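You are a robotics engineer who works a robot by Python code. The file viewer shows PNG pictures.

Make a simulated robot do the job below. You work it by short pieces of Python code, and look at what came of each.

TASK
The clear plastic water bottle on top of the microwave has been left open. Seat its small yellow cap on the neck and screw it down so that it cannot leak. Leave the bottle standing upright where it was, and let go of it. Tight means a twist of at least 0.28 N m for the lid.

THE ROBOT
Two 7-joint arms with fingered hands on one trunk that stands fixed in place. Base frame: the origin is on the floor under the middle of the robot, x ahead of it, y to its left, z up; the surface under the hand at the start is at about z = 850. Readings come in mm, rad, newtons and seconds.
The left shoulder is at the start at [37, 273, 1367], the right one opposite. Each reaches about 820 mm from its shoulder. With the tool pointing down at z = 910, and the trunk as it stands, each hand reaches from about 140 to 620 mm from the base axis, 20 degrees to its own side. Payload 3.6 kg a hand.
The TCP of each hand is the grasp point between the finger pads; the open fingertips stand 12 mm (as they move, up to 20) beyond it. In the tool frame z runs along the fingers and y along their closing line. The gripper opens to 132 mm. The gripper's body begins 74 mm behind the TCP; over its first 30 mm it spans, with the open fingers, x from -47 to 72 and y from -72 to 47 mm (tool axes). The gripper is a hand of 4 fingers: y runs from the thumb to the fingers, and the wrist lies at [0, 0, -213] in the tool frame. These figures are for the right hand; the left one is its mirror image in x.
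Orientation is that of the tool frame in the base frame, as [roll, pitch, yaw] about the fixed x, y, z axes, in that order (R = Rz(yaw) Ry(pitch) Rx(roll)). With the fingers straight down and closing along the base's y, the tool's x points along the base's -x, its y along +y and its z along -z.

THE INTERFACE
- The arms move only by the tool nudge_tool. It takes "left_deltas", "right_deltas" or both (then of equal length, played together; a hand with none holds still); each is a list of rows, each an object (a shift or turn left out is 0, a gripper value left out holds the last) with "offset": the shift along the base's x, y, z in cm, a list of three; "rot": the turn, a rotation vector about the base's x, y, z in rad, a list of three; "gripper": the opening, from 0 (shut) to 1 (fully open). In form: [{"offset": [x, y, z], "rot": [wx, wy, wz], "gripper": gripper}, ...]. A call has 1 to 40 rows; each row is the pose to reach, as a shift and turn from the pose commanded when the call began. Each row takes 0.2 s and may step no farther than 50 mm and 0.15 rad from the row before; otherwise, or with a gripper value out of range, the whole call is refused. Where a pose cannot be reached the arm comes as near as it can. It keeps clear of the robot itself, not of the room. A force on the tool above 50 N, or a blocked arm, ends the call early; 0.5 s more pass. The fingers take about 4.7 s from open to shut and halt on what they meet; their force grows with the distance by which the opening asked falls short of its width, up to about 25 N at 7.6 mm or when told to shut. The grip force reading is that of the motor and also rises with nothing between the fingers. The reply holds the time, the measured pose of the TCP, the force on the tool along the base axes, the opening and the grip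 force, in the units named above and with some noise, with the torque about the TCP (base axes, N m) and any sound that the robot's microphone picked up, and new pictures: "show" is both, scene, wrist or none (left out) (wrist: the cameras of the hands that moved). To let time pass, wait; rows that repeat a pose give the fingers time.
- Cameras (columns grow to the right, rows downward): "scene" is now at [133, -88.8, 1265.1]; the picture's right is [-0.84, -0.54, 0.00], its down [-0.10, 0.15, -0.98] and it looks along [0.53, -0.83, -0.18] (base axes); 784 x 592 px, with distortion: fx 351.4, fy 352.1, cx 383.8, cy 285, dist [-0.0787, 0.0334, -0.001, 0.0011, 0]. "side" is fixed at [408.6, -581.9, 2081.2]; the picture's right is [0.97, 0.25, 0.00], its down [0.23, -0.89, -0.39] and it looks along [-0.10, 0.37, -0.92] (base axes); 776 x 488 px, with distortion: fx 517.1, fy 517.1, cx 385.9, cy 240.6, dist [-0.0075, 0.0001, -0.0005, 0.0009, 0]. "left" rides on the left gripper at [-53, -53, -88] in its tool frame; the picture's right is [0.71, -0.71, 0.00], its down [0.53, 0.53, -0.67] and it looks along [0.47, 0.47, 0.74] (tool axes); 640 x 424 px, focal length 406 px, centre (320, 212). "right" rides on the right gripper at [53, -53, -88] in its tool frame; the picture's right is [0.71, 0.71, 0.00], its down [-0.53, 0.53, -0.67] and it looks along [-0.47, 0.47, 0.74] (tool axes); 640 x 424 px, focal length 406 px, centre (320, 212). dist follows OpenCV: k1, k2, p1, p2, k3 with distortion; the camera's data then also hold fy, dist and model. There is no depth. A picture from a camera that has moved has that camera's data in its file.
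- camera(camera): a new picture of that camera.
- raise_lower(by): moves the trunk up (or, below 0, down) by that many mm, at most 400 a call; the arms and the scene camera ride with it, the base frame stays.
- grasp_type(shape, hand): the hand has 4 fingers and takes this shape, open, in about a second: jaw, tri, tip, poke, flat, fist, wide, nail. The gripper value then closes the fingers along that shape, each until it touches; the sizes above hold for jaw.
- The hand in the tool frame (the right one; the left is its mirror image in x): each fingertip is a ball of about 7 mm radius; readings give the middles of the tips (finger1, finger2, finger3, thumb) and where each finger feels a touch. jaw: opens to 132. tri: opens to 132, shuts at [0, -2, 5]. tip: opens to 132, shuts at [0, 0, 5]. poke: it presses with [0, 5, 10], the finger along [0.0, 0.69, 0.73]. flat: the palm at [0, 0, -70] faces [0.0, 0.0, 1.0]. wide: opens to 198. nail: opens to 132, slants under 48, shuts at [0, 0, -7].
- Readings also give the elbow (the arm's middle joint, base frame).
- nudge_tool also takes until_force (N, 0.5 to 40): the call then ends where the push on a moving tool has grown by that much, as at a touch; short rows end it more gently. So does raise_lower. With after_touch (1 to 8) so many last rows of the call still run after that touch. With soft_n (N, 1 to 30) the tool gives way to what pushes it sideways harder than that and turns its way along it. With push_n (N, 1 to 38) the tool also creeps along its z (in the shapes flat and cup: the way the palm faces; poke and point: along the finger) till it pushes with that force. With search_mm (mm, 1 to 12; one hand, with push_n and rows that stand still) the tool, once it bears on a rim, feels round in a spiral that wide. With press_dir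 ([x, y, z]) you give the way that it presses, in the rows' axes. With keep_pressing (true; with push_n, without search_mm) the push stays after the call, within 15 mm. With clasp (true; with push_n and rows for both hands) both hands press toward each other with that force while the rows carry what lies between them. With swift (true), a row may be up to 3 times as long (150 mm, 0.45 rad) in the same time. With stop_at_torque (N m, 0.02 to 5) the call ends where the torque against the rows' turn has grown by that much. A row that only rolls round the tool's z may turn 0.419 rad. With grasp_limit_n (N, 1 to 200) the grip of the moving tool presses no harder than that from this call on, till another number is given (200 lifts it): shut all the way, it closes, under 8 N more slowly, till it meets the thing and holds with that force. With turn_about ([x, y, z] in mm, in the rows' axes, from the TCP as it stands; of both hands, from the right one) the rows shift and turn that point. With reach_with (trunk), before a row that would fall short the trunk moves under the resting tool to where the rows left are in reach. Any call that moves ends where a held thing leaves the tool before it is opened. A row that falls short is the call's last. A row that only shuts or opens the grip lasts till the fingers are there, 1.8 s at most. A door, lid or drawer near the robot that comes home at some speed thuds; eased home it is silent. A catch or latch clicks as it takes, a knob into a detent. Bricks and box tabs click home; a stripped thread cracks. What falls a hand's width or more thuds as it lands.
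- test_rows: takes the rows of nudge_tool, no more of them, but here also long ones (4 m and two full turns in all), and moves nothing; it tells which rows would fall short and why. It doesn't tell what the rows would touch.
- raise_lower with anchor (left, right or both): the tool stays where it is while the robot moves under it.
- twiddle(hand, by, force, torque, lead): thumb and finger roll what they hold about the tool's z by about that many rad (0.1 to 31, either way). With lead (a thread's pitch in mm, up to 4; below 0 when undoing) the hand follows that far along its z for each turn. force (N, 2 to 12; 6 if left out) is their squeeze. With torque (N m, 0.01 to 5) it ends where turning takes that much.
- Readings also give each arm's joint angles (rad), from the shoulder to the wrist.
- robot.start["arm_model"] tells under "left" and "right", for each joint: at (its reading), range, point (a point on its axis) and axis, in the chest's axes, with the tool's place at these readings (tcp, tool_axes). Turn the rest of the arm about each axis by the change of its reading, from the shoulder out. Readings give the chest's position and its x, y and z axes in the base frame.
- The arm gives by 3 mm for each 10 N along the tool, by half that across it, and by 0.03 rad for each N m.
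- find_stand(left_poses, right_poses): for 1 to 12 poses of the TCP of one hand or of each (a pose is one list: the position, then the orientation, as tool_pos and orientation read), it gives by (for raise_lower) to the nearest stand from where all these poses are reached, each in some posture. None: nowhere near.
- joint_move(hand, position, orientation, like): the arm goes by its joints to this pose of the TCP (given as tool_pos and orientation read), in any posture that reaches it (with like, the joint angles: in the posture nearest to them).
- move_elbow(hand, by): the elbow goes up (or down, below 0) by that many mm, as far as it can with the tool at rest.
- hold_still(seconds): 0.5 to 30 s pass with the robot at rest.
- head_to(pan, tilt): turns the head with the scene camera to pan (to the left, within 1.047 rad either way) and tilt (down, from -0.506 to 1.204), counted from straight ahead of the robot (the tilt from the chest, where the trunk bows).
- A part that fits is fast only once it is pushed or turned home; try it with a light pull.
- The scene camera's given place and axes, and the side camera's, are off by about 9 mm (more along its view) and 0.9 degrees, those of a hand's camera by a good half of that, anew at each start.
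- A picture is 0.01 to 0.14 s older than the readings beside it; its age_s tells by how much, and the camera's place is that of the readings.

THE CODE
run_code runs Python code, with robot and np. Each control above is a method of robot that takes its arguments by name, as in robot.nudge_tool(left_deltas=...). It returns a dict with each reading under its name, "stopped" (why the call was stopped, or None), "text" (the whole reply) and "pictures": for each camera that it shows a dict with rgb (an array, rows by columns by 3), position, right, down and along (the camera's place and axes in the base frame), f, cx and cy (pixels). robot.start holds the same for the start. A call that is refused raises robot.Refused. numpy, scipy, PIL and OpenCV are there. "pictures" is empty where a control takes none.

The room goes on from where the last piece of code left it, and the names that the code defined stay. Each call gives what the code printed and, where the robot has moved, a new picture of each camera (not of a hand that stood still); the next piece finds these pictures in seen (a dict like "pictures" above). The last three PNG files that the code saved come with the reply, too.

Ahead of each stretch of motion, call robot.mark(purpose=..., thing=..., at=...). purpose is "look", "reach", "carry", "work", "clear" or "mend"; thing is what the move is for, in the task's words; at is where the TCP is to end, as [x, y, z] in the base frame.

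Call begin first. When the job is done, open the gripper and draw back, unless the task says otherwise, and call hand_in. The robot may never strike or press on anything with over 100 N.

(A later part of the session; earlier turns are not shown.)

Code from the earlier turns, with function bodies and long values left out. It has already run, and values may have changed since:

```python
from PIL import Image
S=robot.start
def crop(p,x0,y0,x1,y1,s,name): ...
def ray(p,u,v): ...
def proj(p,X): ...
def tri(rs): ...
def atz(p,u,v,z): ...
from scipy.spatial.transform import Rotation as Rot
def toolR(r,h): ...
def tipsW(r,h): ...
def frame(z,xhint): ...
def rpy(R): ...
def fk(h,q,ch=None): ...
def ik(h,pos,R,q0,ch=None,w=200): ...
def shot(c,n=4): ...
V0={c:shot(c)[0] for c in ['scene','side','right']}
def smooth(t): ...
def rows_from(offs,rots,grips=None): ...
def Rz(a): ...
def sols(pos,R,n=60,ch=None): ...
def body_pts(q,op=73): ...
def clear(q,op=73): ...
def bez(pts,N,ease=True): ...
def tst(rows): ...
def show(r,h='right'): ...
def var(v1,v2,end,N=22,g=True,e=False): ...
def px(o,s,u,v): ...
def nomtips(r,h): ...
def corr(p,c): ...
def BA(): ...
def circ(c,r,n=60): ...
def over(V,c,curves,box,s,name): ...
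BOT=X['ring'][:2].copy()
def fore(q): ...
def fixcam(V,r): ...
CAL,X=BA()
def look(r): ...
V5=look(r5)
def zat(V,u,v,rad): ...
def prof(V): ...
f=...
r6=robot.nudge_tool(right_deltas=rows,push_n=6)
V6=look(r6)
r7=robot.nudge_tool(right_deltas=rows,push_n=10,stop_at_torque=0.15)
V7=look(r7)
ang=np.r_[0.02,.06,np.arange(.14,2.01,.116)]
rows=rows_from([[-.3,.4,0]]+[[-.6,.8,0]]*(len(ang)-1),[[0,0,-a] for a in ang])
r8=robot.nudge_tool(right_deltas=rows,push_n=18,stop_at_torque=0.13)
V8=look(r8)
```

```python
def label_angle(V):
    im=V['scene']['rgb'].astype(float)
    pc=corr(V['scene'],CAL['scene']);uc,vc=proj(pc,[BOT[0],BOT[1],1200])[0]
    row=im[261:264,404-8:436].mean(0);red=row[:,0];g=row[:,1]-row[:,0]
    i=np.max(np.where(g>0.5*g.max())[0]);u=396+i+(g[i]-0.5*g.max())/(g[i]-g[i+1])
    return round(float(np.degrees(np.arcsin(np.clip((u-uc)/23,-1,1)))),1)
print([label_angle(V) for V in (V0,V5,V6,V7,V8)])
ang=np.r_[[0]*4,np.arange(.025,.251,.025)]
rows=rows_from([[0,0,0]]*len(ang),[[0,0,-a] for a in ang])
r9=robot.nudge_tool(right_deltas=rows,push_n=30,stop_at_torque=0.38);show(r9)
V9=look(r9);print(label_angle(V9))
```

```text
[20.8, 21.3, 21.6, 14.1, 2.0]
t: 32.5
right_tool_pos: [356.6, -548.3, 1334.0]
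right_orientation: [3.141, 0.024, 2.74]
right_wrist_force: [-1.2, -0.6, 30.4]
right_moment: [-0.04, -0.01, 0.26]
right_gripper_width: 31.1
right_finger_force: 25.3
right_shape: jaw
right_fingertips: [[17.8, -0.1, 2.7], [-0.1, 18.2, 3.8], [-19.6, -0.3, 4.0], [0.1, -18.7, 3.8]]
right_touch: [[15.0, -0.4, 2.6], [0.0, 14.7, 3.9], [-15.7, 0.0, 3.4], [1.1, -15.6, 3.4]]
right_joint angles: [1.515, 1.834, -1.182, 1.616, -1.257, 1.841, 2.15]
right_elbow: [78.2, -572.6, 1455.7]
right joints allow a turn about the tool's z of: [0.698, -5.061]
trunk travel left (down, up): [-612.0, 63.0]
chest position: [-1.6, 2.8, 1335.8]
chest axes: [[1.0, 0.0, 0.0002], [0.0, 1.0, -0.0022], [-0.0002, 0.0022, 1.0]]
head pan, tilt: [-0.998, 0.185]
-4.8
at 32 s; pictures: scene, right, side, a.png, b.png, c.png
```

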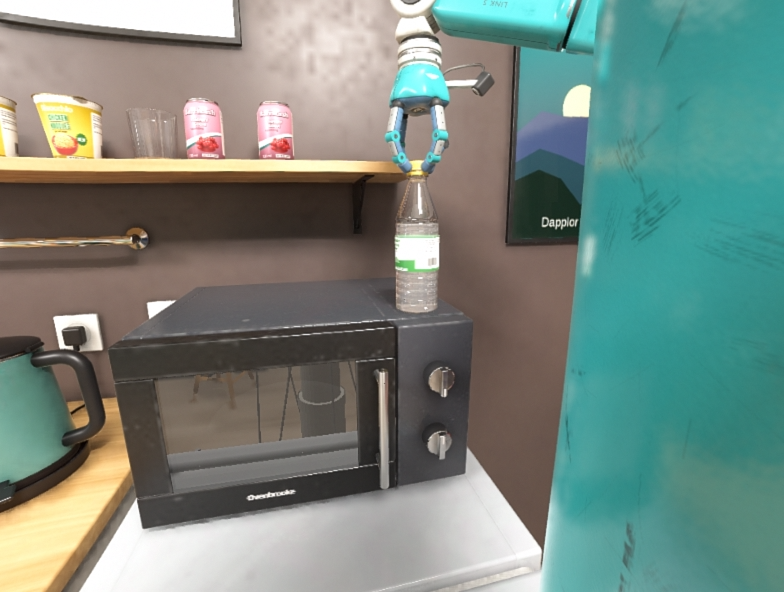

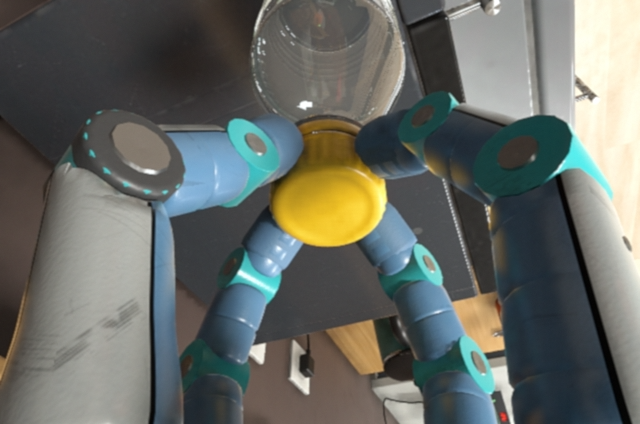

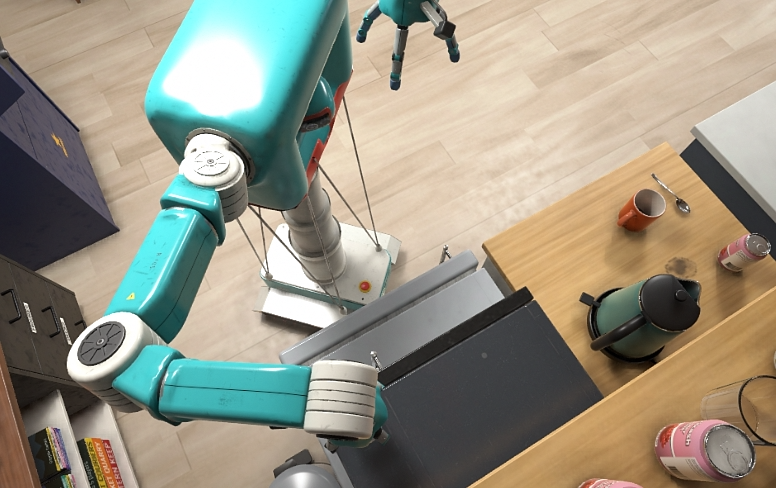

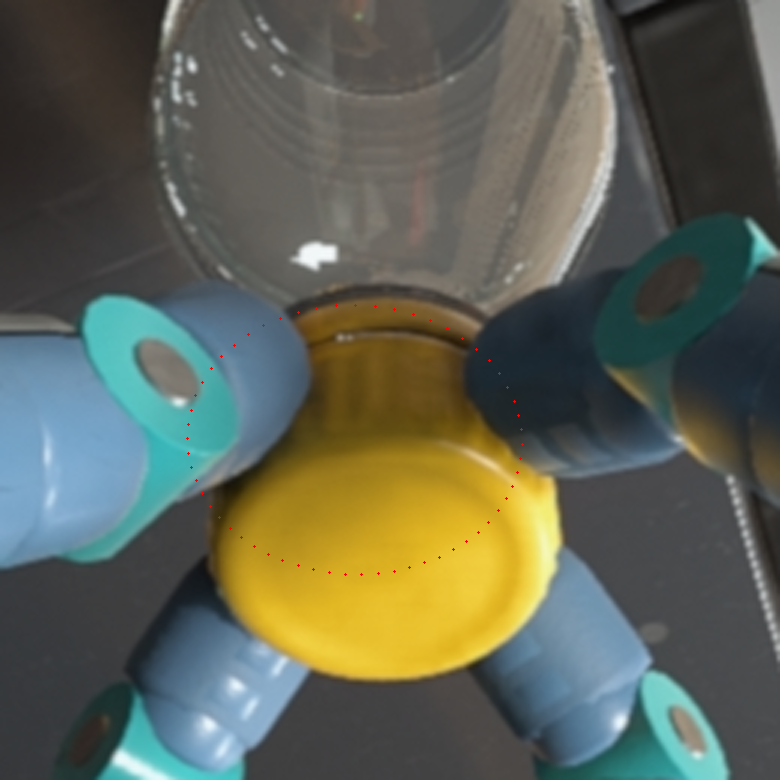

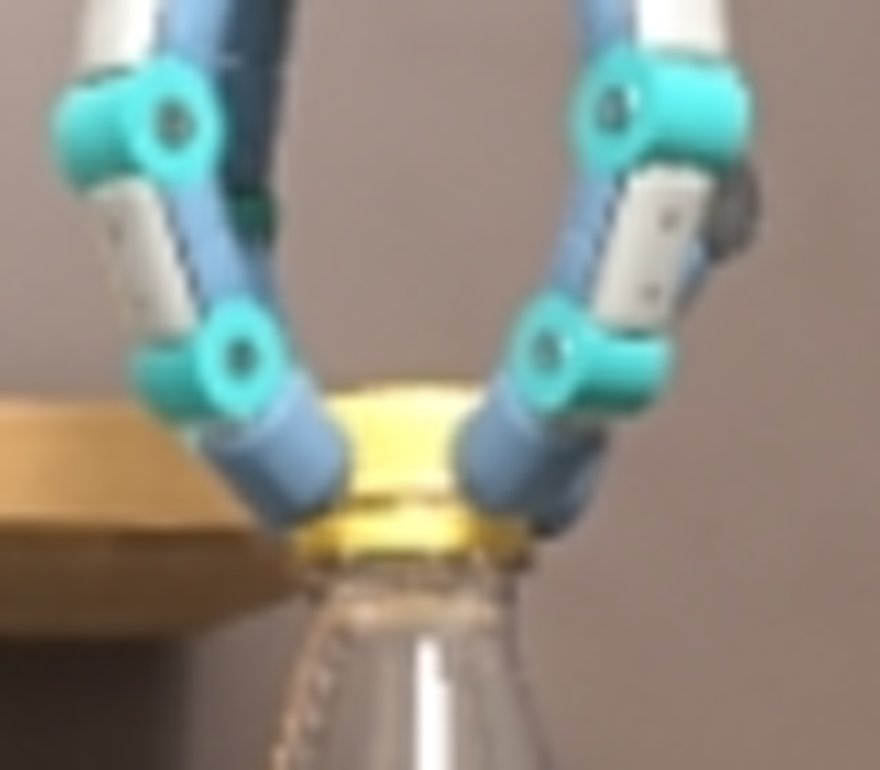

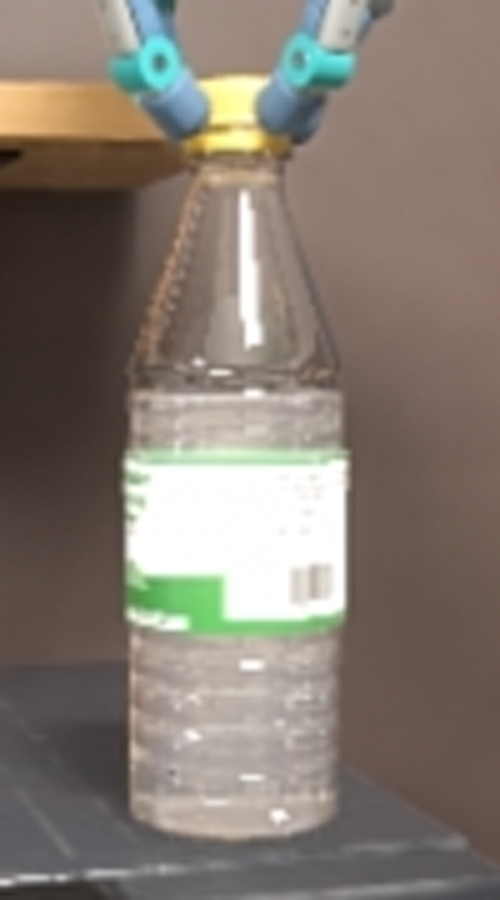

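```python
for i in range(3):
    r=robot.hold_still(seconds=0.5);print(r['t'],r['right_tool_pos'],r['right_orientation'],r['right_wrist_force'],r['right_moment'],r['right_touch'])
r10=r;show(r)
V10=look(r10);print(label_angle(V10))
```

```text
33.0 [356.6, -548.3, 1334.0] [-3.142, 0.026, 2.741] [-0.8, 0.7, 30.2] [-0.07, 0.03, 0.22] [[15.3, -0.2, 2.7], [0.1, 14.5, 4.1], [-15.6, -0.1, 4.0], [-0.3, -16.6, 4.0]]
33.5 [356.6, -548.3, 1334.0] [-3.142, 0.026, 2.741] [-1.2, 0.1, 29.5] [-0.07, 0.02, 0.26] [[15.1, 0.4, 3.2], [-0.6, 15.0, 4.4], [-16.1, -0.6, 4.7], [0.3, -16.4, 3.7]]
34.0 [356.6, -548.3, 1334.0] [-3.142, 0.026, 2.741] [-0.6, -0.7, 31.7] [-0.02, 0.03, 0.26] [[14.3, 0.6, 2.4], [0.6, 15.1, 4.0], [-15.4, 0.8, 4.7], [-0.1, -17.0, 3.5]]
t: 34.0
right_tool_pos: [356.6, -548.3, 1334.0]
right_orientation: [-3.142, 0.026, 2.741]
right_wrist_force: [-0.6, -0.7, 31.7]
right_mean force: [-1.19, -0.09, 29.7]
right_moment: [-0.02, 0.03, 0.26]
right_gripper_width: 31.1
right_finger_force: 25.0
right_shape: jaw
right_fingertips: [[17.8, -0.1, 2.7], [-0.1, 18.2, 3.8], [-19.6, -0.3, 4.0], [0.1, -18.7, 3.8]]
right_touch: [[14.3, 0.6, 2.4], [0.6, 15.1, 4.0], [-15.4, 0.8, 4.7], [-0.1, -17.0, 3.5]]
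right_joint angles: [1.515, 1.834, -1.182, 1.616, -1.257, 1.841, 2.15]
right_elbow: [78.2, -572.6, 1455.7]
trunk travel left (down, up): [-612.0, 63.0]
chest position: [-1.6, 2.6, 1335.8]
chest axes: [[1.0, 0.0, 0.0001], [0.0, 1.0, -0.0021], [-0.0001, 0.0021, 1.0]]
head pan, tilt: [-0.998, 0.185]
-4.9
at 34 s; pictures: scene, side, a.png, b.png, c.png
```

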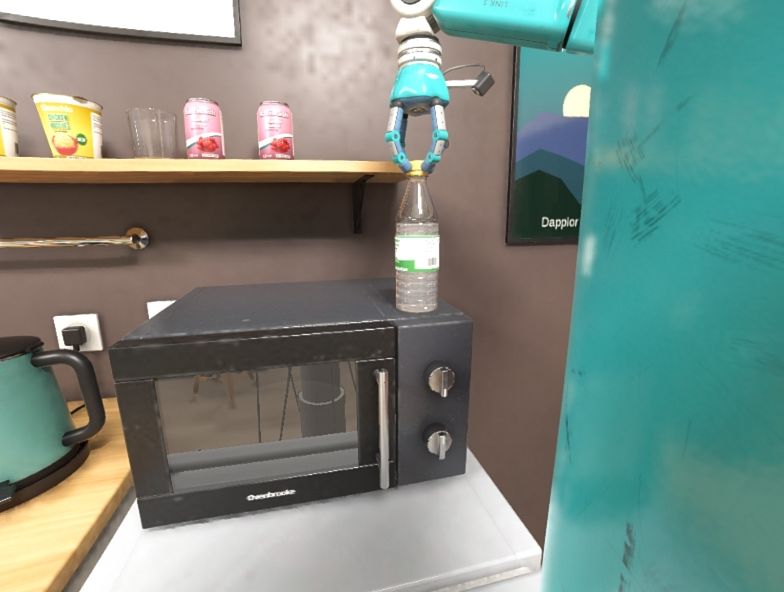

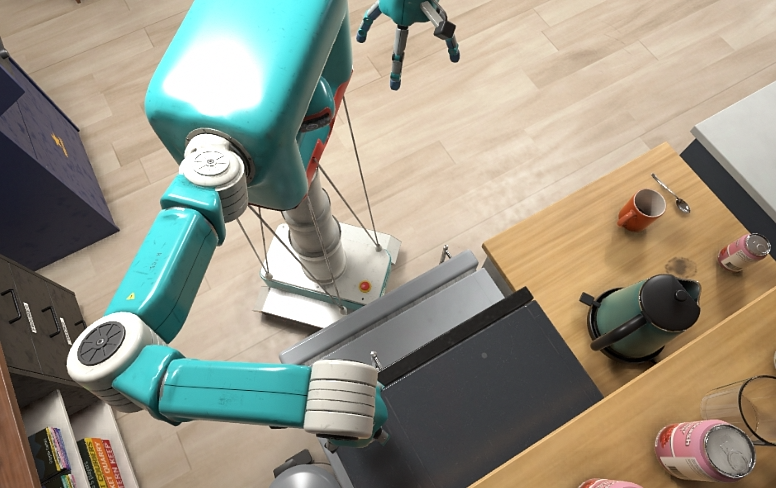

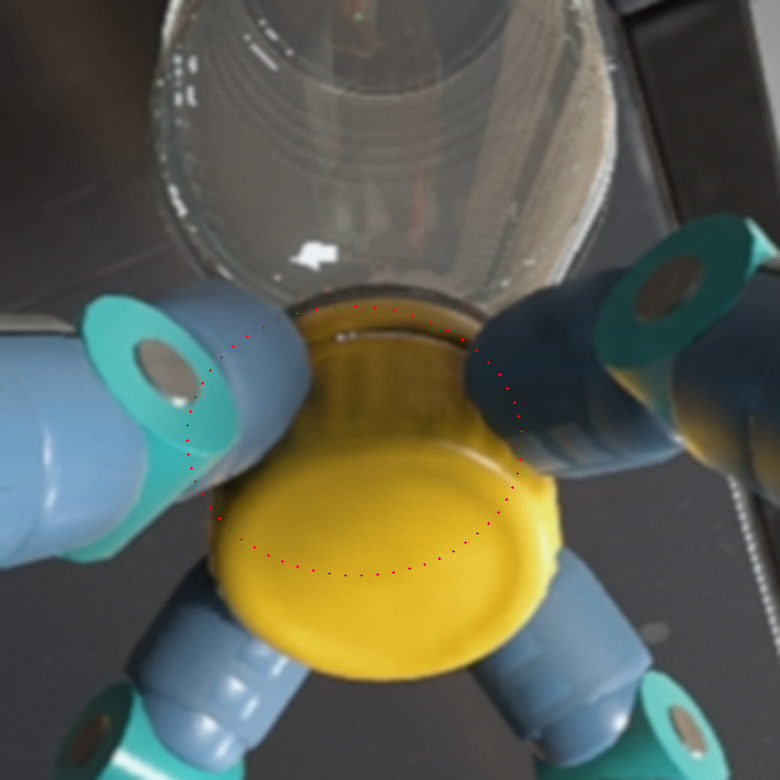

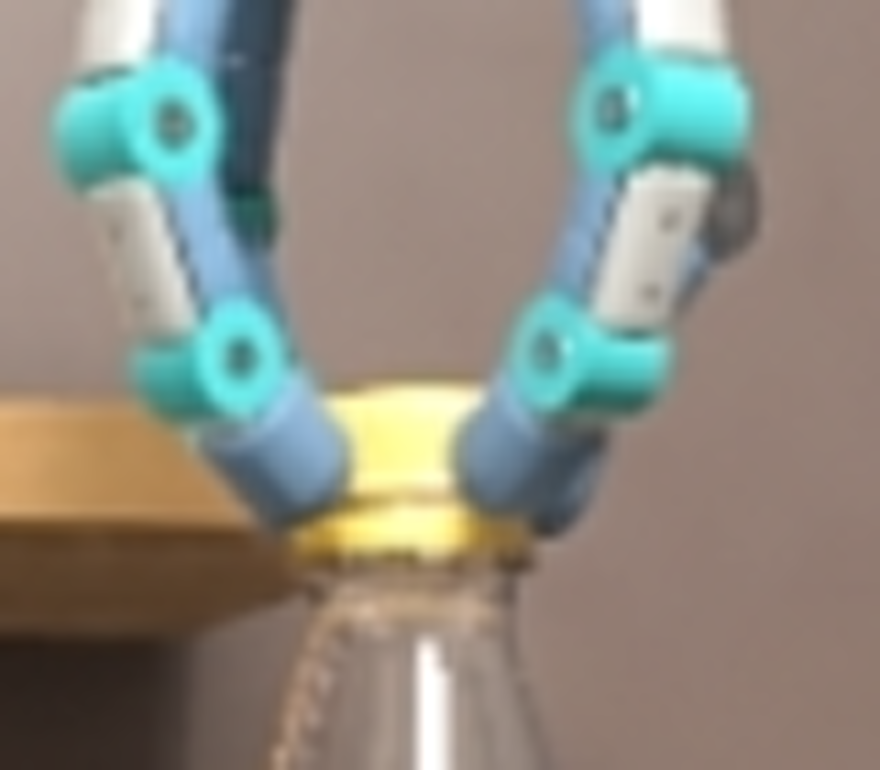

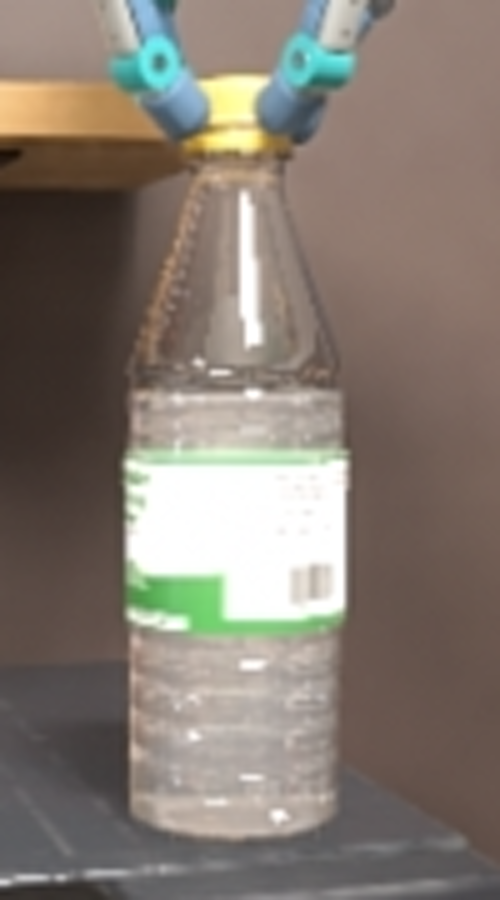

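```python
MEET=np.array([385,-358.]);dirL=np.array([-0.13,-1,0]);dirL/=np.linalg.norm(dirL)
up=np.array([0,0,1.]);side=np.cross(up,dirL)
def RL(cam):
    # camera lies along tool (-1,-1)/sqrt2
    A=frame(dirL,cam);return A@Rz(np.radians(135))
pL0=np.array(S['left_tool_pos']);RL0=toolR(S,'left');qL0=np.array(S['left_joint angles'])
gL=np.r_[MEET,1220]-dirL*3
def leftrows(Rg,N,goal):
    t=np.arange(1,N+1)/N;w=Rot.from_matrix(Rg@RL0.T).as_rotvec()
    pts=bez([pL0,pL0+[70,-110,-120],goal-dirL*110,goal],N)
    rots=[w*min(1,x*1.15) for x in t]
    return rows_from(pts-pL0,rots),pts,rots
for name,cam in (('up',up),('side',side)):
    Rg=RL(cam);print(name,(Rg@[-53,-53,-88]).round(),np.linalg.norm(Rot.from_matrix(Rg@RL0.T).as_rotvec()))
    rl,ptsL,rotsL=leftrows(Rg,18,gL)
    cur=np.array([357.9,-550.7,1324]);N=18;t=np.arange(1,N+1)/N
    ptsR=bez([[357.9,-550.7,1355],np.r_[MEET,1355]],N)
    rr=rows_from(ptsR-cur,[[0,0,.9*x] for x in t])
    print(robot.test_rows(left_deltas=rl,right_deltas=rr)['text'])
    q=qL0.copy()
    for i,(pp,w) in enumerate(zip(ptsL,rotsL)):
        q,e,_=ik('left',pp,Rot.from_rotvec(w).as_matrix()@RL0,q)
        if i%3==2: print(pp.round(),q.round(2),round(e,1),fk('left',q)[2][[3,5]].round().tolist())
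q,e,_=ik('right',np.r_[MEET,1355],Rz(.9)@toolR(r10,'right'),np.array(r10['right_joint angles']));print(q.round(2),e)
```

```text
up [11. 87. 75.] 1.7673772461627157
left hand would fall short: row 16, 17, 18 (row 16: the arm would meet the robot's body; short by 18.0 mm and 0.07 rad; no clear posture reaches the last pose from here; with reach_with the robot looks for a place from which the rows are in reach)
left fingertips at the last pose, as now bent (base frame): [[435.0, -368.0, 1273.0], [434.0, -368.0, 1170.0], [332.0, -355.0, 1170.0], [332.0, -355.0, 1273.0]]
right fingertips at the last pose, as now bent (base frame): [[369.0, -367.0, 1347.0], [377.0, -342.0, 1346.0], [402.0, -349.0, 1346.0], [395.0, -376.0, 1346.0]]
[ 308.  -52. 1434.] [ 2.03  0.53 -0.93  1.62 -1.13  1.63 -0.01] 0.0 [[307.0, 277.0, 1524.0], [292.0, 11.0, 1637.0]]
[ 335. -102. 1380.] [ 1.82  0.52 -0.94  1.79 -1.41  1.29 -0.1 ] 0.0 [[336.0, 292.0, 1461.0], [312.0, 19.0, 1554.0]]
[ 362. -166. 1318.] [ 1.58  0.42 -1.02  1.8  -1.71  0.92 -0.25] 0.0 [[353.0, 283.0, 1375.0], [344.0, 3.0, 1447.0]]
[ 381. -237. 1262.] [ 1.37  0.23 -1.09  1.58 -1.79  0.53 -0.64] 0.0 [[346.0, 246.0, 1289.0], [378.0, -37.0, 1335.0]]
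[ 388. -307. 1228.] [ 1.08 -0.16 -0.83  1.13 -1.34  0.57 -1.76] 0.0 [[285.0, 161.0, 1193.0], [410.0, -96.0, 1241.0]]
[ 385. -355. 1220.] [ 1.16 -0.37 -0.71  0.76 -1.11  0.63 -2.18] 0.0 [[260.0, 102.0, 1214.0], [413.0, -144.0, 1220.0]]
side [86. 78. -0.] 1.675433238534845
left hand would fall short: row 17, 18 (row 17: the arm would meet the robot's body; short by 16.0 mm and 0.0 rad; no clear posture reaches the last pose from here; with reach_with the robot looks for a place from which the rows are in reach)
left fingertips at the last pose, as now bent (base frame): [[434.0, -368.0, 1170.0], [332.0, -355.0, 1170.0], [332.0, -355.0, 1273.0], [435.0, -368.0, 1273.0]]
right fingertips at the last pose, as now bent (base frame): [[369.0, -367.0, 1347.0], [377.0, -342.0, 1346.0], [402.0, -349.0, 1346.0], [395.0, -376.0, 1346.0]]
[ 308.  -52. 1434.] [ 2.02  0.5  -0.95  1.47 -0.97  1.67  0.14] 0.0 [[311.0, 269.0, 1517.0], [334.0, 7.0, 1637.0]]
[ 335. -102. 1380.] [ 1.8   0.47 -0.96  1.54 -1.07  1.34  0.18] 0.0 [[340.0, 279.0, 1451.0], [378.0, 12.0, 1555.0]]
[ 362. -166. 1318.] [ 1.58  0.36 -1.    1.52 -1.19  1.01  0.15] 0.0 [[353.0, 267.0, 1369.0], [411.0, -5.0, 1448.0]]
[ 381. -237. 1262.] [ 1.35  0.16 -1.    1.36 -1.24  0.73  0.01] 0.0 [[341.0, 228.0, 1281.0], [427.0, -43.0, 1337.0]]
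[ 388. -307. 1228.] [ 1.13 -0.15 -0.87  1.07 -1.16  0.59 -0.36] 0.0 [[292.0, 160.0, 1206.0], [420.0, -97.0, 1241.0]]
[ 385. -355. 1220.] [ 1.16 -0.37 -0.73  0.76 -1.09  0.63 -0.62] 0.0 [[261.0, 103.0, 1215.0], [413.0, -144.0, 1220.0]]
[ 1.65  1.5  -1.08  1.85 -1.13  1.88  1.88] 3.622531733529095e-05
at 34 s; pictures: scene, side
```

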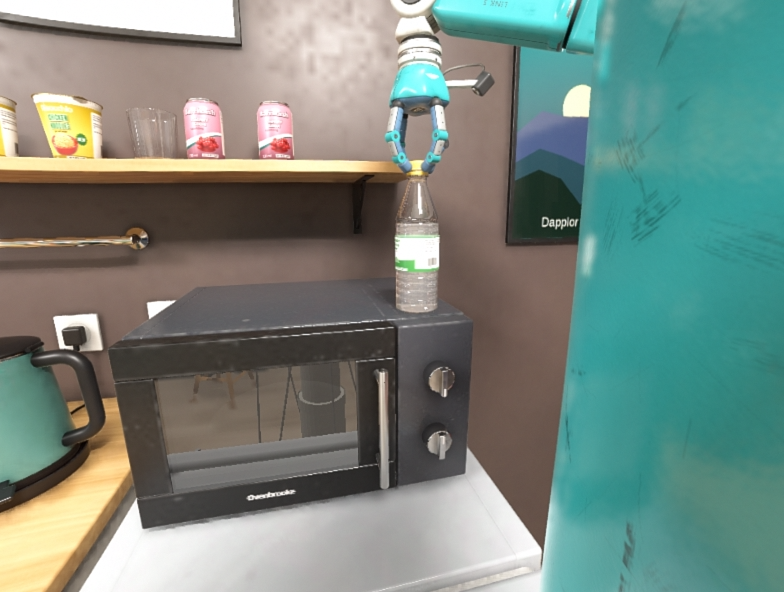

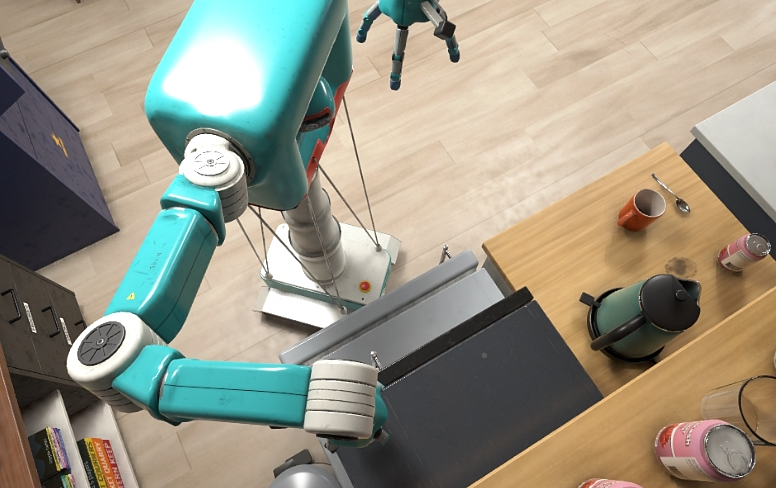

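```python
for M,dl in [((400,-335),0.05),((420,-335),0.1),((400,-315),0.0),((420,-315),0.05),((400,-295),-0.1),((440,-345),0.2)]:
    MEET=np.array(M,float);dirL=np.array([dl,-1,0]);dirL/=np.linalg.norm(dirL);side=np.cross(up,dirL);gL=np.r_[MEET,1220]-dirL*3
    for name,cam in (('up',up),('side',side)):
        rl,ptsL,rotsL=leftrows(RL(cam),18,gL)
        ptsR=bez([[357.9,-550.7,1355],np.r_[MEET,1355]],N);rr=rows_from(ptsR-cur,[[0,0,.9*x] for x in t])
        print(M,dl,name,robot.test_rows(left_deltas=rl,right_deltas=rr)['text'].split('\nleft fingertips')[0][:130])
```

```text
(400, -335) 0.05 up every row is in reach
(400, -335) 0.05 side every row is in reach
(420, -335) 0.1 up every row is in reach
(420, -335) 0.1 side every row is in reach
(400, -315) 0.0 up every row is in reach
(400, -315) 0.0 side every row is in reach
(420, -315) 0.05 up every row is in reach
(420, -315) 0.05 side every row is in reach
(400, -295) -0.1 up every row is in reach
(400, -295) -0.1 side every row is in reach
(440, -345) 0.2 up left hand would fall short: row 18 (row 18: the arm would meet the robot's body; short by 10.0 mm and 0.0 rad; the last pose is in
(440, -345) 0.2 side left hand would fall short: row 18 (row 18: the arm would meet the robot's body; short by 9.0 mm and 0.0 rad; the last pose is in
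at 34 s; pictures: scene, side
```

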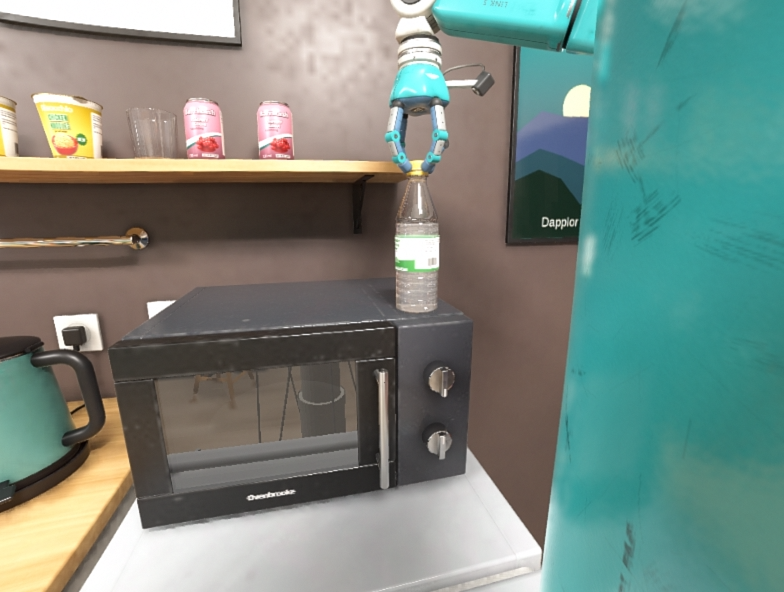

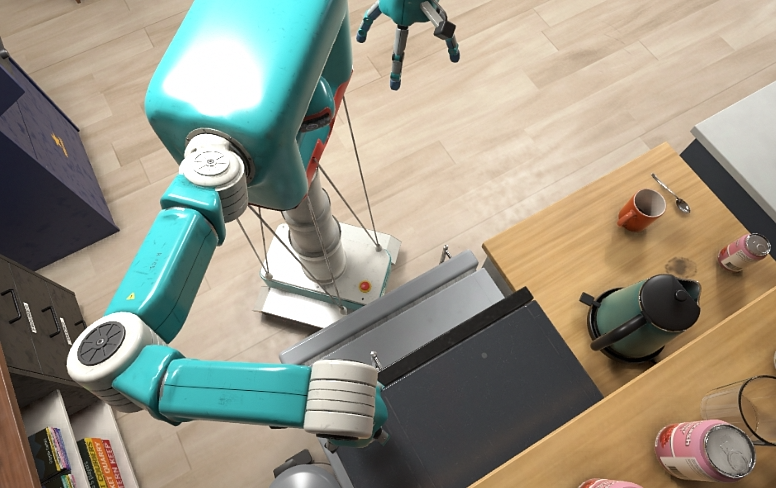

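```python
robot.mark(purpose='carry',thing='water bottle to the left hand, to hold it for tightening',at=[405,-325,1355])
zs=[1,4,8,12,16,21,27,31,33];an=[.012]+[.02]*8
r11=robot.nudge_tool(right_deltas=rows_from([[0,0,z] for z in zs],[[0,0,a] for a in an]));show(r11)
V11={c:shot(c)[0] for c in ['scene','right']};fixcam(V11,r11)
over(V11,'scene',[],(370,125,470,325),5,'c.png')
```

```text
t: 36.1
right_tool_pos: [359.3, -550.7, 1351.4]
right_orientation: [-3.136, 0.008, 2.751]
right_wrist_force: [-0.1, 0.5, -4.0]
right_moment: [-0.01, -0.01, 0.0]
right_gripper_width: 30.7
right_finger_force: 25.1
right_shape: jaw
right_fingertips: [[19.0, 0.3, 4.3], [-0.1, 18.2, 3.8], [-19.6, -0.3, 4.0], [0.1, -18.7, 3.8]]
right_touch: [[15.5, 0.2, 2.9], [0.3, 14.9, 3.7], [-16.3, 0.6, 4.0], [1.1, -16.0, 4.3]]
right_joint angles: [1.548, 1.801, -1.15, 1.562, -1.265, 1.927, 2.138]
right_elbow: [89.3, -568.0, 1459.4]
right joints allow a turn about the tool's z of: [0.873, -5.061]
trunk travel left (down, up): [-612.0, 63.0]
chest position: [1.1, 0.0, 1335.4]
chest axes: [[1.0, 0.0, -0.002], [0.0, 1.0, 0.0003], [0.002, -0.0003, 1.0]]
head pan, tilt: [-0.998, 0.185]
at 36 s; pictures: scene, right, left, side, c.png
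```

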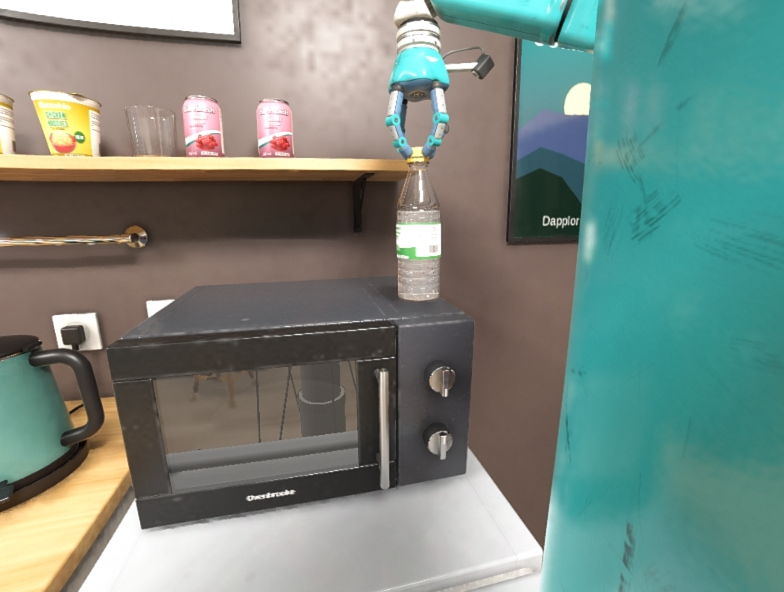

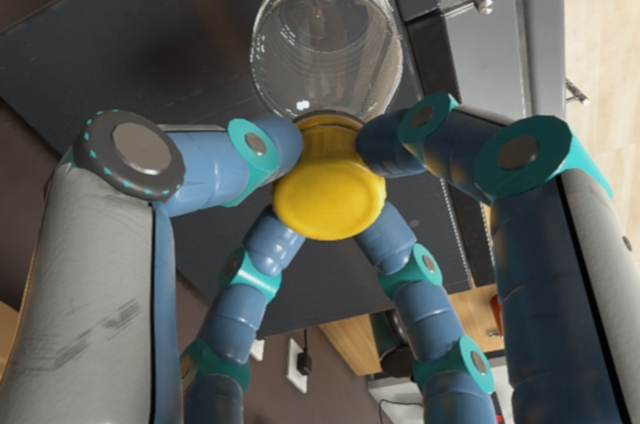

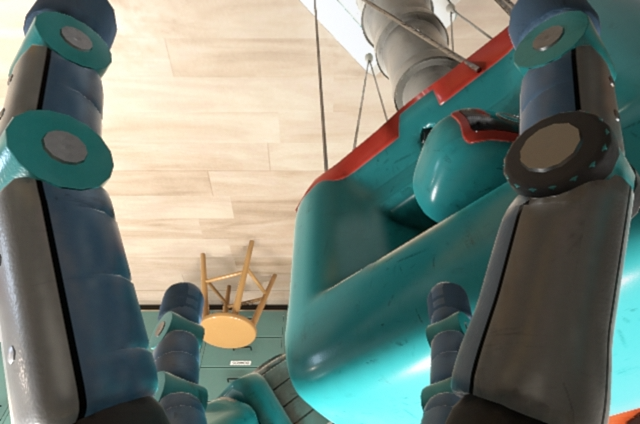

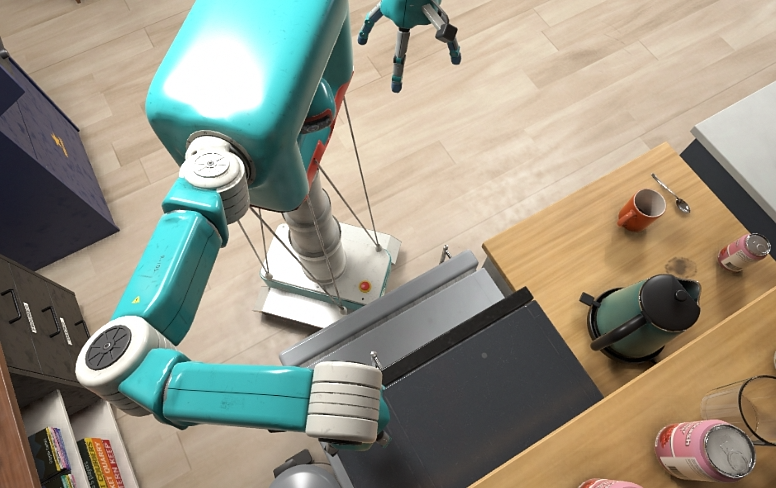

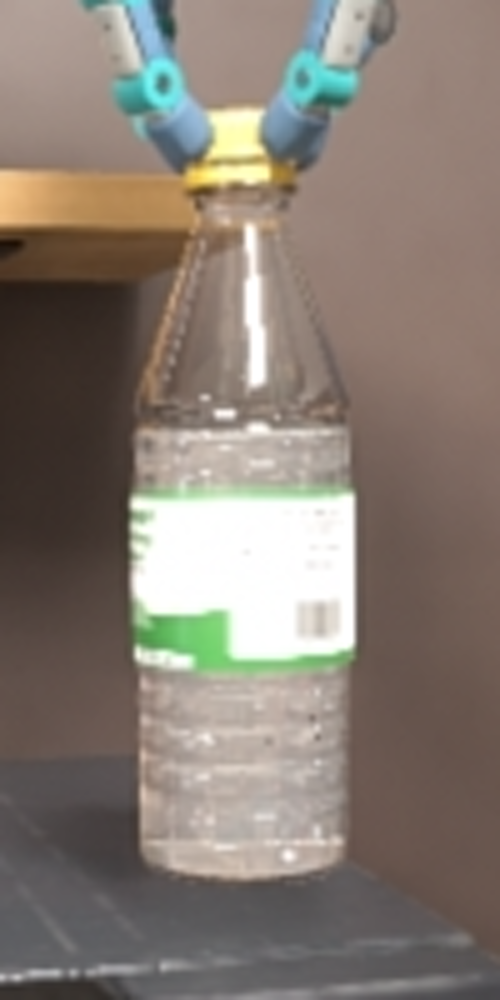

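```python
MEET=np.array([405,-325.]);dirL=np.array([0.03,-1,0]);dirL/=np.linalg.norm(dirL);side=np.cross(up,dirL);gL=np.r_[MEET,1217]-dirL*3
pL0=np.array(r11['left_tool_pos']);RL0=toolR(r11,'left')
N=18;t=np.arange(1,N+1)/N
rl,ptsL,rotsL=leftrows(RL(up),N,gL)
cur=np.array(r11['right_tool_pos']);gR=np.r_[MEET,1358]
u=np.r_[smooth(t)];B=np.array([cur,cur+[10,40,12],gR+dirL*100,gR])
ptsR=np.array([(1-x)**3*B[0]+3*x*(1-x)**2*B[1]+3*x*x*(1-x)*B[2]+x**3*B[3] for x in u])
rr=rows_from(ptsR-cur,[[0,0,.75*x] for x in u])
msg=robot.test_rows(left_deltas=rl,right_deltas=rr)['text'];print(msg)
print((ptsL-ptsR)[-7:].round())
if msg.startswith('every'):
    r12=robot.nudge_tool(left_deltas=rl,right_deltas=rr);print(r12['text'])
    V12={c:shot(c)[0] for c in ['scene','right','left','side']};fixcam(V12,r12)
    tp=np.array(r12['right_tool_pos'])
    cu=[circ([tp[0],tp[1],z],31.5) for z in (1253,1203,1150)]+[tipsW(r12,'left')]
    over(V12,'scene',cu,(150,80,370,380),3,'a.png')
```

```text
every row is in reach
left fingertips at the last pose, as now bent (base frame): [[455.0, -324.0, 1270.0], [455.0, -324.0, 1166.0], [352.0, -327.0, 1167.0], [352.0, -327.0, 1270.0]]
right fingertips at the last pose, as now bent (base frame): [[386.0, -332.0, 1354.0], [397.0, -308.0, 1354.0], [422.0, -319.0, 1355.0], [411.0, -344.0, 1354.0]]
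[[ -13.  186.  -98.]
 [ -10.  145. -113.]
 [  -6.  106. -125.]
 [  -4.   70. -133.]
 [  -2.   40. -138.]
 [  -1.   17. -141.]
 [  -0.    3. -141.]]
t: 40.9
left_tool_pos: [403.8, -319.7, 1216.9]
left_orientation: [-1.573, 0.783, -3.117]
left_wrist_force: [0.3, -0.3, -0.1]
left_moment: [0.01, 0.0, -0.01]
left_gripper_width: 131.9
left_finger_force: 0.1
left_shape: jaw
left_fingertips: [[-72.4, -0.5, 5.4], [0.2, 72.7, 4.6], [74.1, 0.1, 4.6], [-0.1, -73.7, 4.9]]
left_joint angles: [1.475, -0.023, -1.501, 1.107, -2.133, -0.278, -0.321]
left_elbow: [326.4, 162.9, 1294.3]
right_tool_pos: [403.7, -325.1, 1359.0]
right_orientation: [-3.138, 0.011, -2.785]
right_wrist_force: [0.2, 0.1, -4.3]
right_moment: [-0.01, 0.04, 0.0]
right_gripper_width: 30.7
right_finger_force: 25.3
right_shape: jaw
right_fingertips: [[19.0, 0.3, 4.3], [-0.1, 18.2, 3.8], [-19.6, -0.3, 4.0], [0.1, -18.7, 3.8]]
right_touch: [[15.2, 0.1, 3.2], [0.0, 15.0, 4.6], [-15.7, 0.1, 4.3], [-0.1, -15.5, 2.8]]
right_joint angles: [1.735, 1.382, -1.15, 1.785, -1.136, 1.873, 2.086]
right_elbow: [206.0, -516.7, 1474.2]
left joints allow a turn about the tool's z of: [3.142, -3.142]
right joints allow a turn about the tool's z of: [0.873, -5.061]
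trunk travel left (down, up): [-612.0, 63.0]
chest position: [1.3, -0.1, 1335.9]
chest axes: [[1.0, 0.0, -0.0021], [0.0, 1.0, 0.0003], [0.0021, -0.0003, 1.0]]
head pan, tilt: [-0.998, 0.185]
at 41 s; pictures: scene, right, left, side, a.png
```

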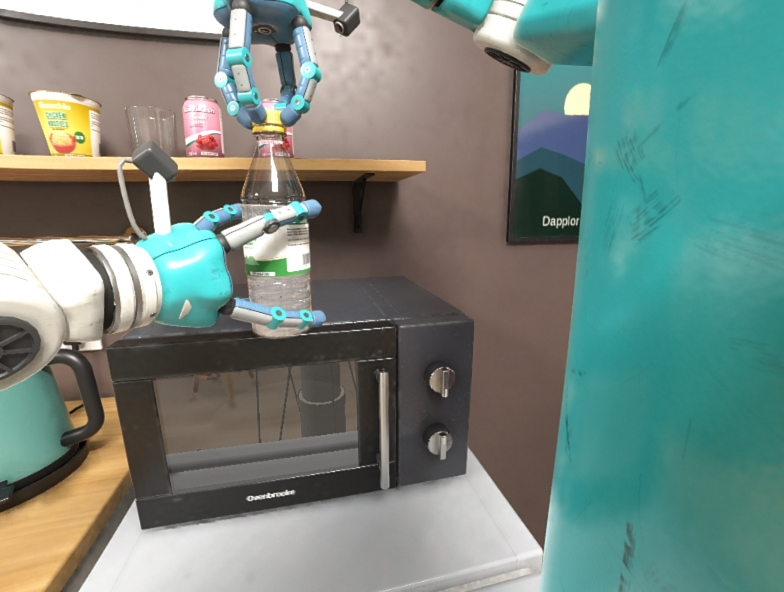

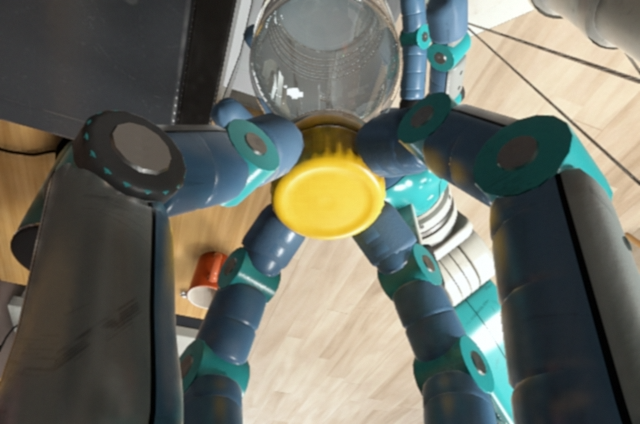

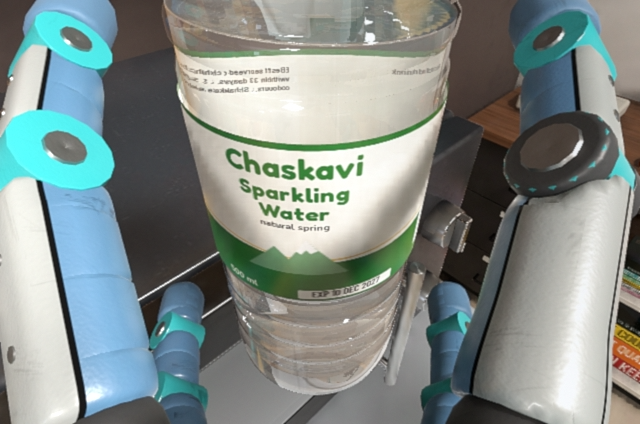

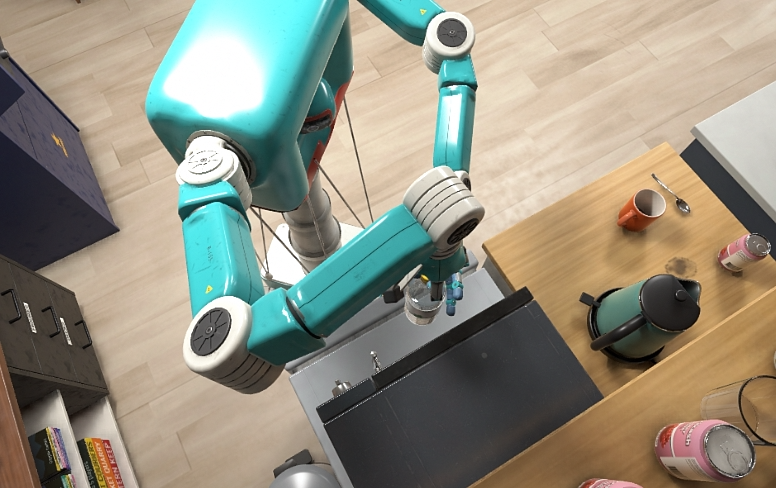

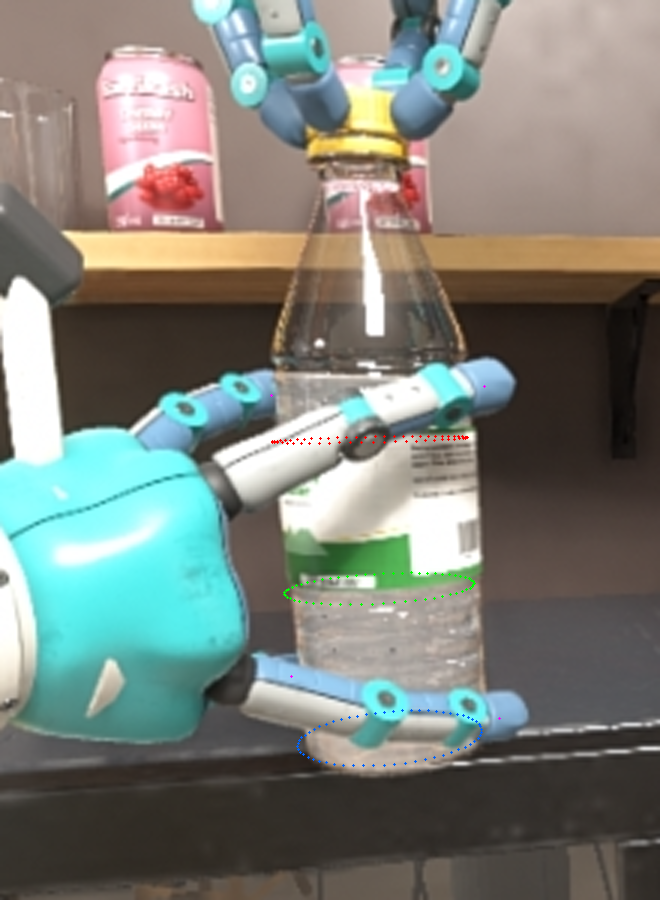

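```python
robot.mark(purpose='reach',thing='water bottle, hold its body',at=[404,-322.5,1217])
o=(dirL*0.28).tolist()
rows=[{'offset':o,'gripper':0.0}]+[{'offset':o}]*7
r13=robot.nudge_tool(left_deltas=rows,grasp_limit_n=18);print(r13['text'])
V13={c:shot(c)[0] for c in ['scene','right','left']}
```

```text
t: 43.1
left_tool_pos: [404.4, -323.9, 1218.2]
left_orientation: [-1.573, 0.783, -3.117]
left_wrist_force: [-0.2, 0.4, 0.6]
left_mean force: [0.04, 0.03, -0.05]
left_moment: [0.02, 0.03, 0.0]
left_gripper_width: 92.4
left_finger_force: 2.9
left_shape: jaw
left_fingertips: [[-53.3, -0.1, 5.1], [0.2, 50.9, 4.9], [51.7, 0.0, 5.4], [-0.6, -51.6, 6.6]]
left_touch: [-, [3.7, 46.5, 6.6], [48.0, 3.8, 4.6], [-4.4, -48.4, 0.9]]
left_joint angles: [1.482, -0.033, -1.503, 1.093, -2.131, -0.279, -0.316]
left_elbow: [326.1, 157.9, 1291.2]
right_tool_pos: [404.0, -325.0, 1359.2]
right_orientation: [-3.138, 0.011, -2.787]
right_wrist_force: [-0.4, -0.5, -4.5]
right_mean force: [0.1, -0.15, -4.34]
right_moment: [-0.01, 0.0, -0.02]
right_gripper_width: 30.7
right_finger_force: 24.5
right_shape: jaw
right_fingertips: [[19.0, 0.3, 4.3], [-0.1, 18.2, 3.8], [-19.6, -0.3, 4.0], [0.1, -18.7, 3.8]]
right_touch: [[14.0, 0.0, 4.7], [-0.1, 15.1, 4.1], [-16.0, -0.5, 4.0], [0.9, -16.0, 3.3]]
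right_joint angles: [1.735, 1.381, -1.15, 1.784, -1.136, 1.873, 2.084]
right_elbow: [206.0, -516.7, 1474.2]
left joints allow a turn about the tool's z of: [3.142, -2.269]
trunk travel left (down, up): [-612.0, 63.0]
chest position: [1.4, 0.0, 1335.9]
chest axes: [[1.0, 0.0, -0.0022], [0.0, 1.0, 0.0002], [0.0022, -0.0002, 1.0]]
head pan, tilt: [-0.998, 0.185]
at 43 s; pictures: scene, left, side
```

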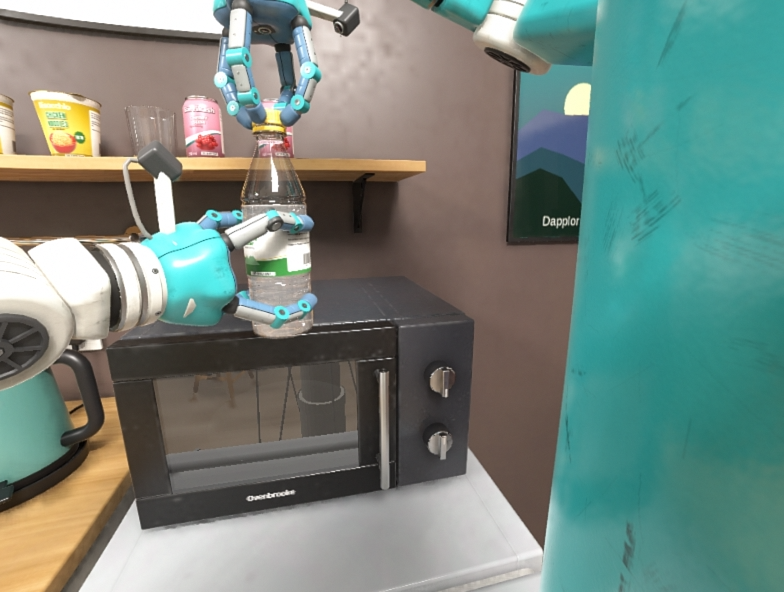

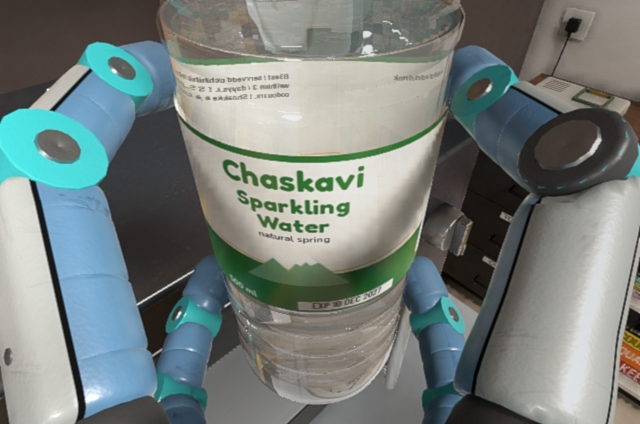

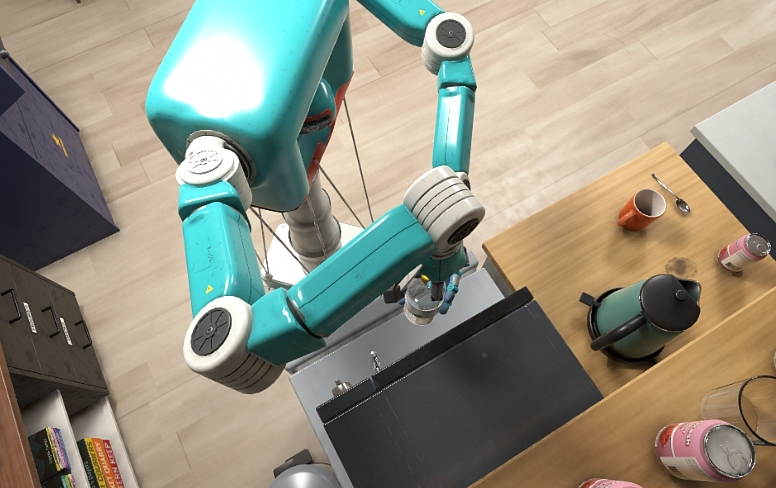

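```python
r=robot.hold_still(seconds=0.5);print(r['text']);r14=r
V14={c:shot(c,2)[0] for c in ['right','left']}
if r['left_finger_force']>12:
    robot.mark(purpose='work',thing='tighten the small yellow cap',at=r['right_tool_pos'])
    zt=toolR(r,'right')[:,2]
    ang=np.arange(.025,.201,.025)
    r15=robot.nudge_tool(right_deltas=rows_from([[0,0,0]]*len(ang),[zt*a for a in ang]),stop_at_torque=0.43);print(r15['text'])
    V15={c:shot(c,2)[0] for c in ['right','left']}
    Image.fromarray(np.vstack([np.hstack([V['left']['rgb'][:,140:500],V['right']['rgb'][:,140:500]]) for V in (V14,V15)])).save('a.png')
```

```text
t: 43.6
left_tool_pos: [404.5, -324.1, 1218.3]
left_orientation: [-1.573, 0.785, -3.116]
left_wrist_force: [-0.4, -0.4, -0.3]
left_mean force: [-0.26, 0.04, -0.25]
left_moment: [0.06, -0.03, 0.04]
left_gripper_width: 87.0
left_finger_force: 18.1
left_shape: jaw
left_fingertips: [[-50.1, 0.4, 5.3], [0.1, 49.7, 4.9], [48.7, -1.0, 5.1], [0.3, -49.5, 4.8]]
left_touch: [[-47.1, -3.3, 6.0], [3.8, 46.0, 5.5], [47.4, 3.3, 5.3], [-3.2, -47.1, 0.8]]
left_joint angles: [1.48, -0.033, -1.501, 1.093, -2.131, -0.278, -0.318]
left_elbow: [326.1, 157.9, 1291.2]
right_tool_pos: [404.1, -324.9, 1359.0]
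right_orientation: [-3.138, 0.011, -2.787]
right_wrist_force: [0.3, 0.4, -4.4]
right_mean force: [-0.33, -0.11, -4.17]
right_moment: [0.03, 0.01, -0.06]
right_gripper_width: 30.7
right_finger_force: 24.5
right_shape: jaw
right_fingertips: [[19.0, 0.3, 4.3], [-0.1, 18.2, 3.8], [-19.6, -0.3, 4.0], [0.1, -18.7, 3.8]]
right_touch: [[14.6, -0.2, 4.3], [-0.6, 15.1, 4.4], [-16.1, 0.5, 3.7], [0.2, -15.5, 3.5]]
right_joint angles: [1.735, 1.381, -1.15, 1.784, -1.136, 1.873, 2.086]
right_elbow: [206.0, -516.7, 1474.2]
trunk travel left (down, up): [-612.0, 63.0]
chest position: [1.4, 0.0, 1335.9]
chest axes: [[1.0, 0.0, -0.0022], [0.0, 1.0, 0.0002], [0.0022, -0.0002, 1.0]]
head pan, tilt: [-0.998, 0.185]
t: 46.9
left_tool_pos: [402.6, -322.7, 1217.9]
left_orientation: [-1.574, 0.782, -3.127]
left_wrist_force: [1.2, 0.3, 0.6]
left_moment: [0.01, 0.04, -0.36]
left_gripper_width: 84.0
left_finger_force: 18.0
left_shape: jaw
left_fingertips: [[-50.1, 0.4, 5.3], [0.1, 49.7, 4.9], [48.7, -1.0, 5.1], [-0.6, -47.4, 5.2]]
left_touch: [[-47.1, -2.7, 6.0], [3.2, 46.4, 5.6], [45.5, 2.6, 5.3], [-3.2, -45.5, 0.3]]
left_joint angles: [1.494, -0.033, -1.52, 1.087, -2.133, -0.297, -0.293]
left_elbow: [325.8, 159.5, 1298.7]
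right_tool_pos: [404.1, -325.8, 1359.1]
right_orientation: [-3.141, 0.007, -2.985]
right_wrist_force: [-0.6, -0.1, -3.5]
right_moment: [-0.02, 0.02, 0.37]
right_gripper_width: 30.8
right_finger_force: 24.9
right_shape: jaw
right_fingertips: [[18.2, 0.9, 3.4], [-0.1, 18.2, 3.8], [-19.6, -0.3, 4.0], [0.1, -18.7, 3.8]]
right_touch: [[15.5, 0.5, 3.6], [-1.4, 14.9, 4.4], [-16.7, -0.2, 4.2], [0.8, -18.0, 4.4]]
right_joint angles: [1.749, 1.382, -1.168, 1.785, -1.133, 1.868, 2.279]
right_elbow: [204.2, -516.0, 1478.5]
right joints allow a turn about the tool's z of: [0.698, -5.236]
trunk travel left (down, up): [-612.0, 63.0]
chest position: [1.4, 0.0, 1335.9]
chest axes: [[1.0, 0.0, -0.0022], [0.0, 1.0, 0.0002], [0.0022, -0.0002, 1.0]]
head pan, tilt: [-0.998, 0.185]
at 47 s; pictures: scene, right, left, side, a.png
```

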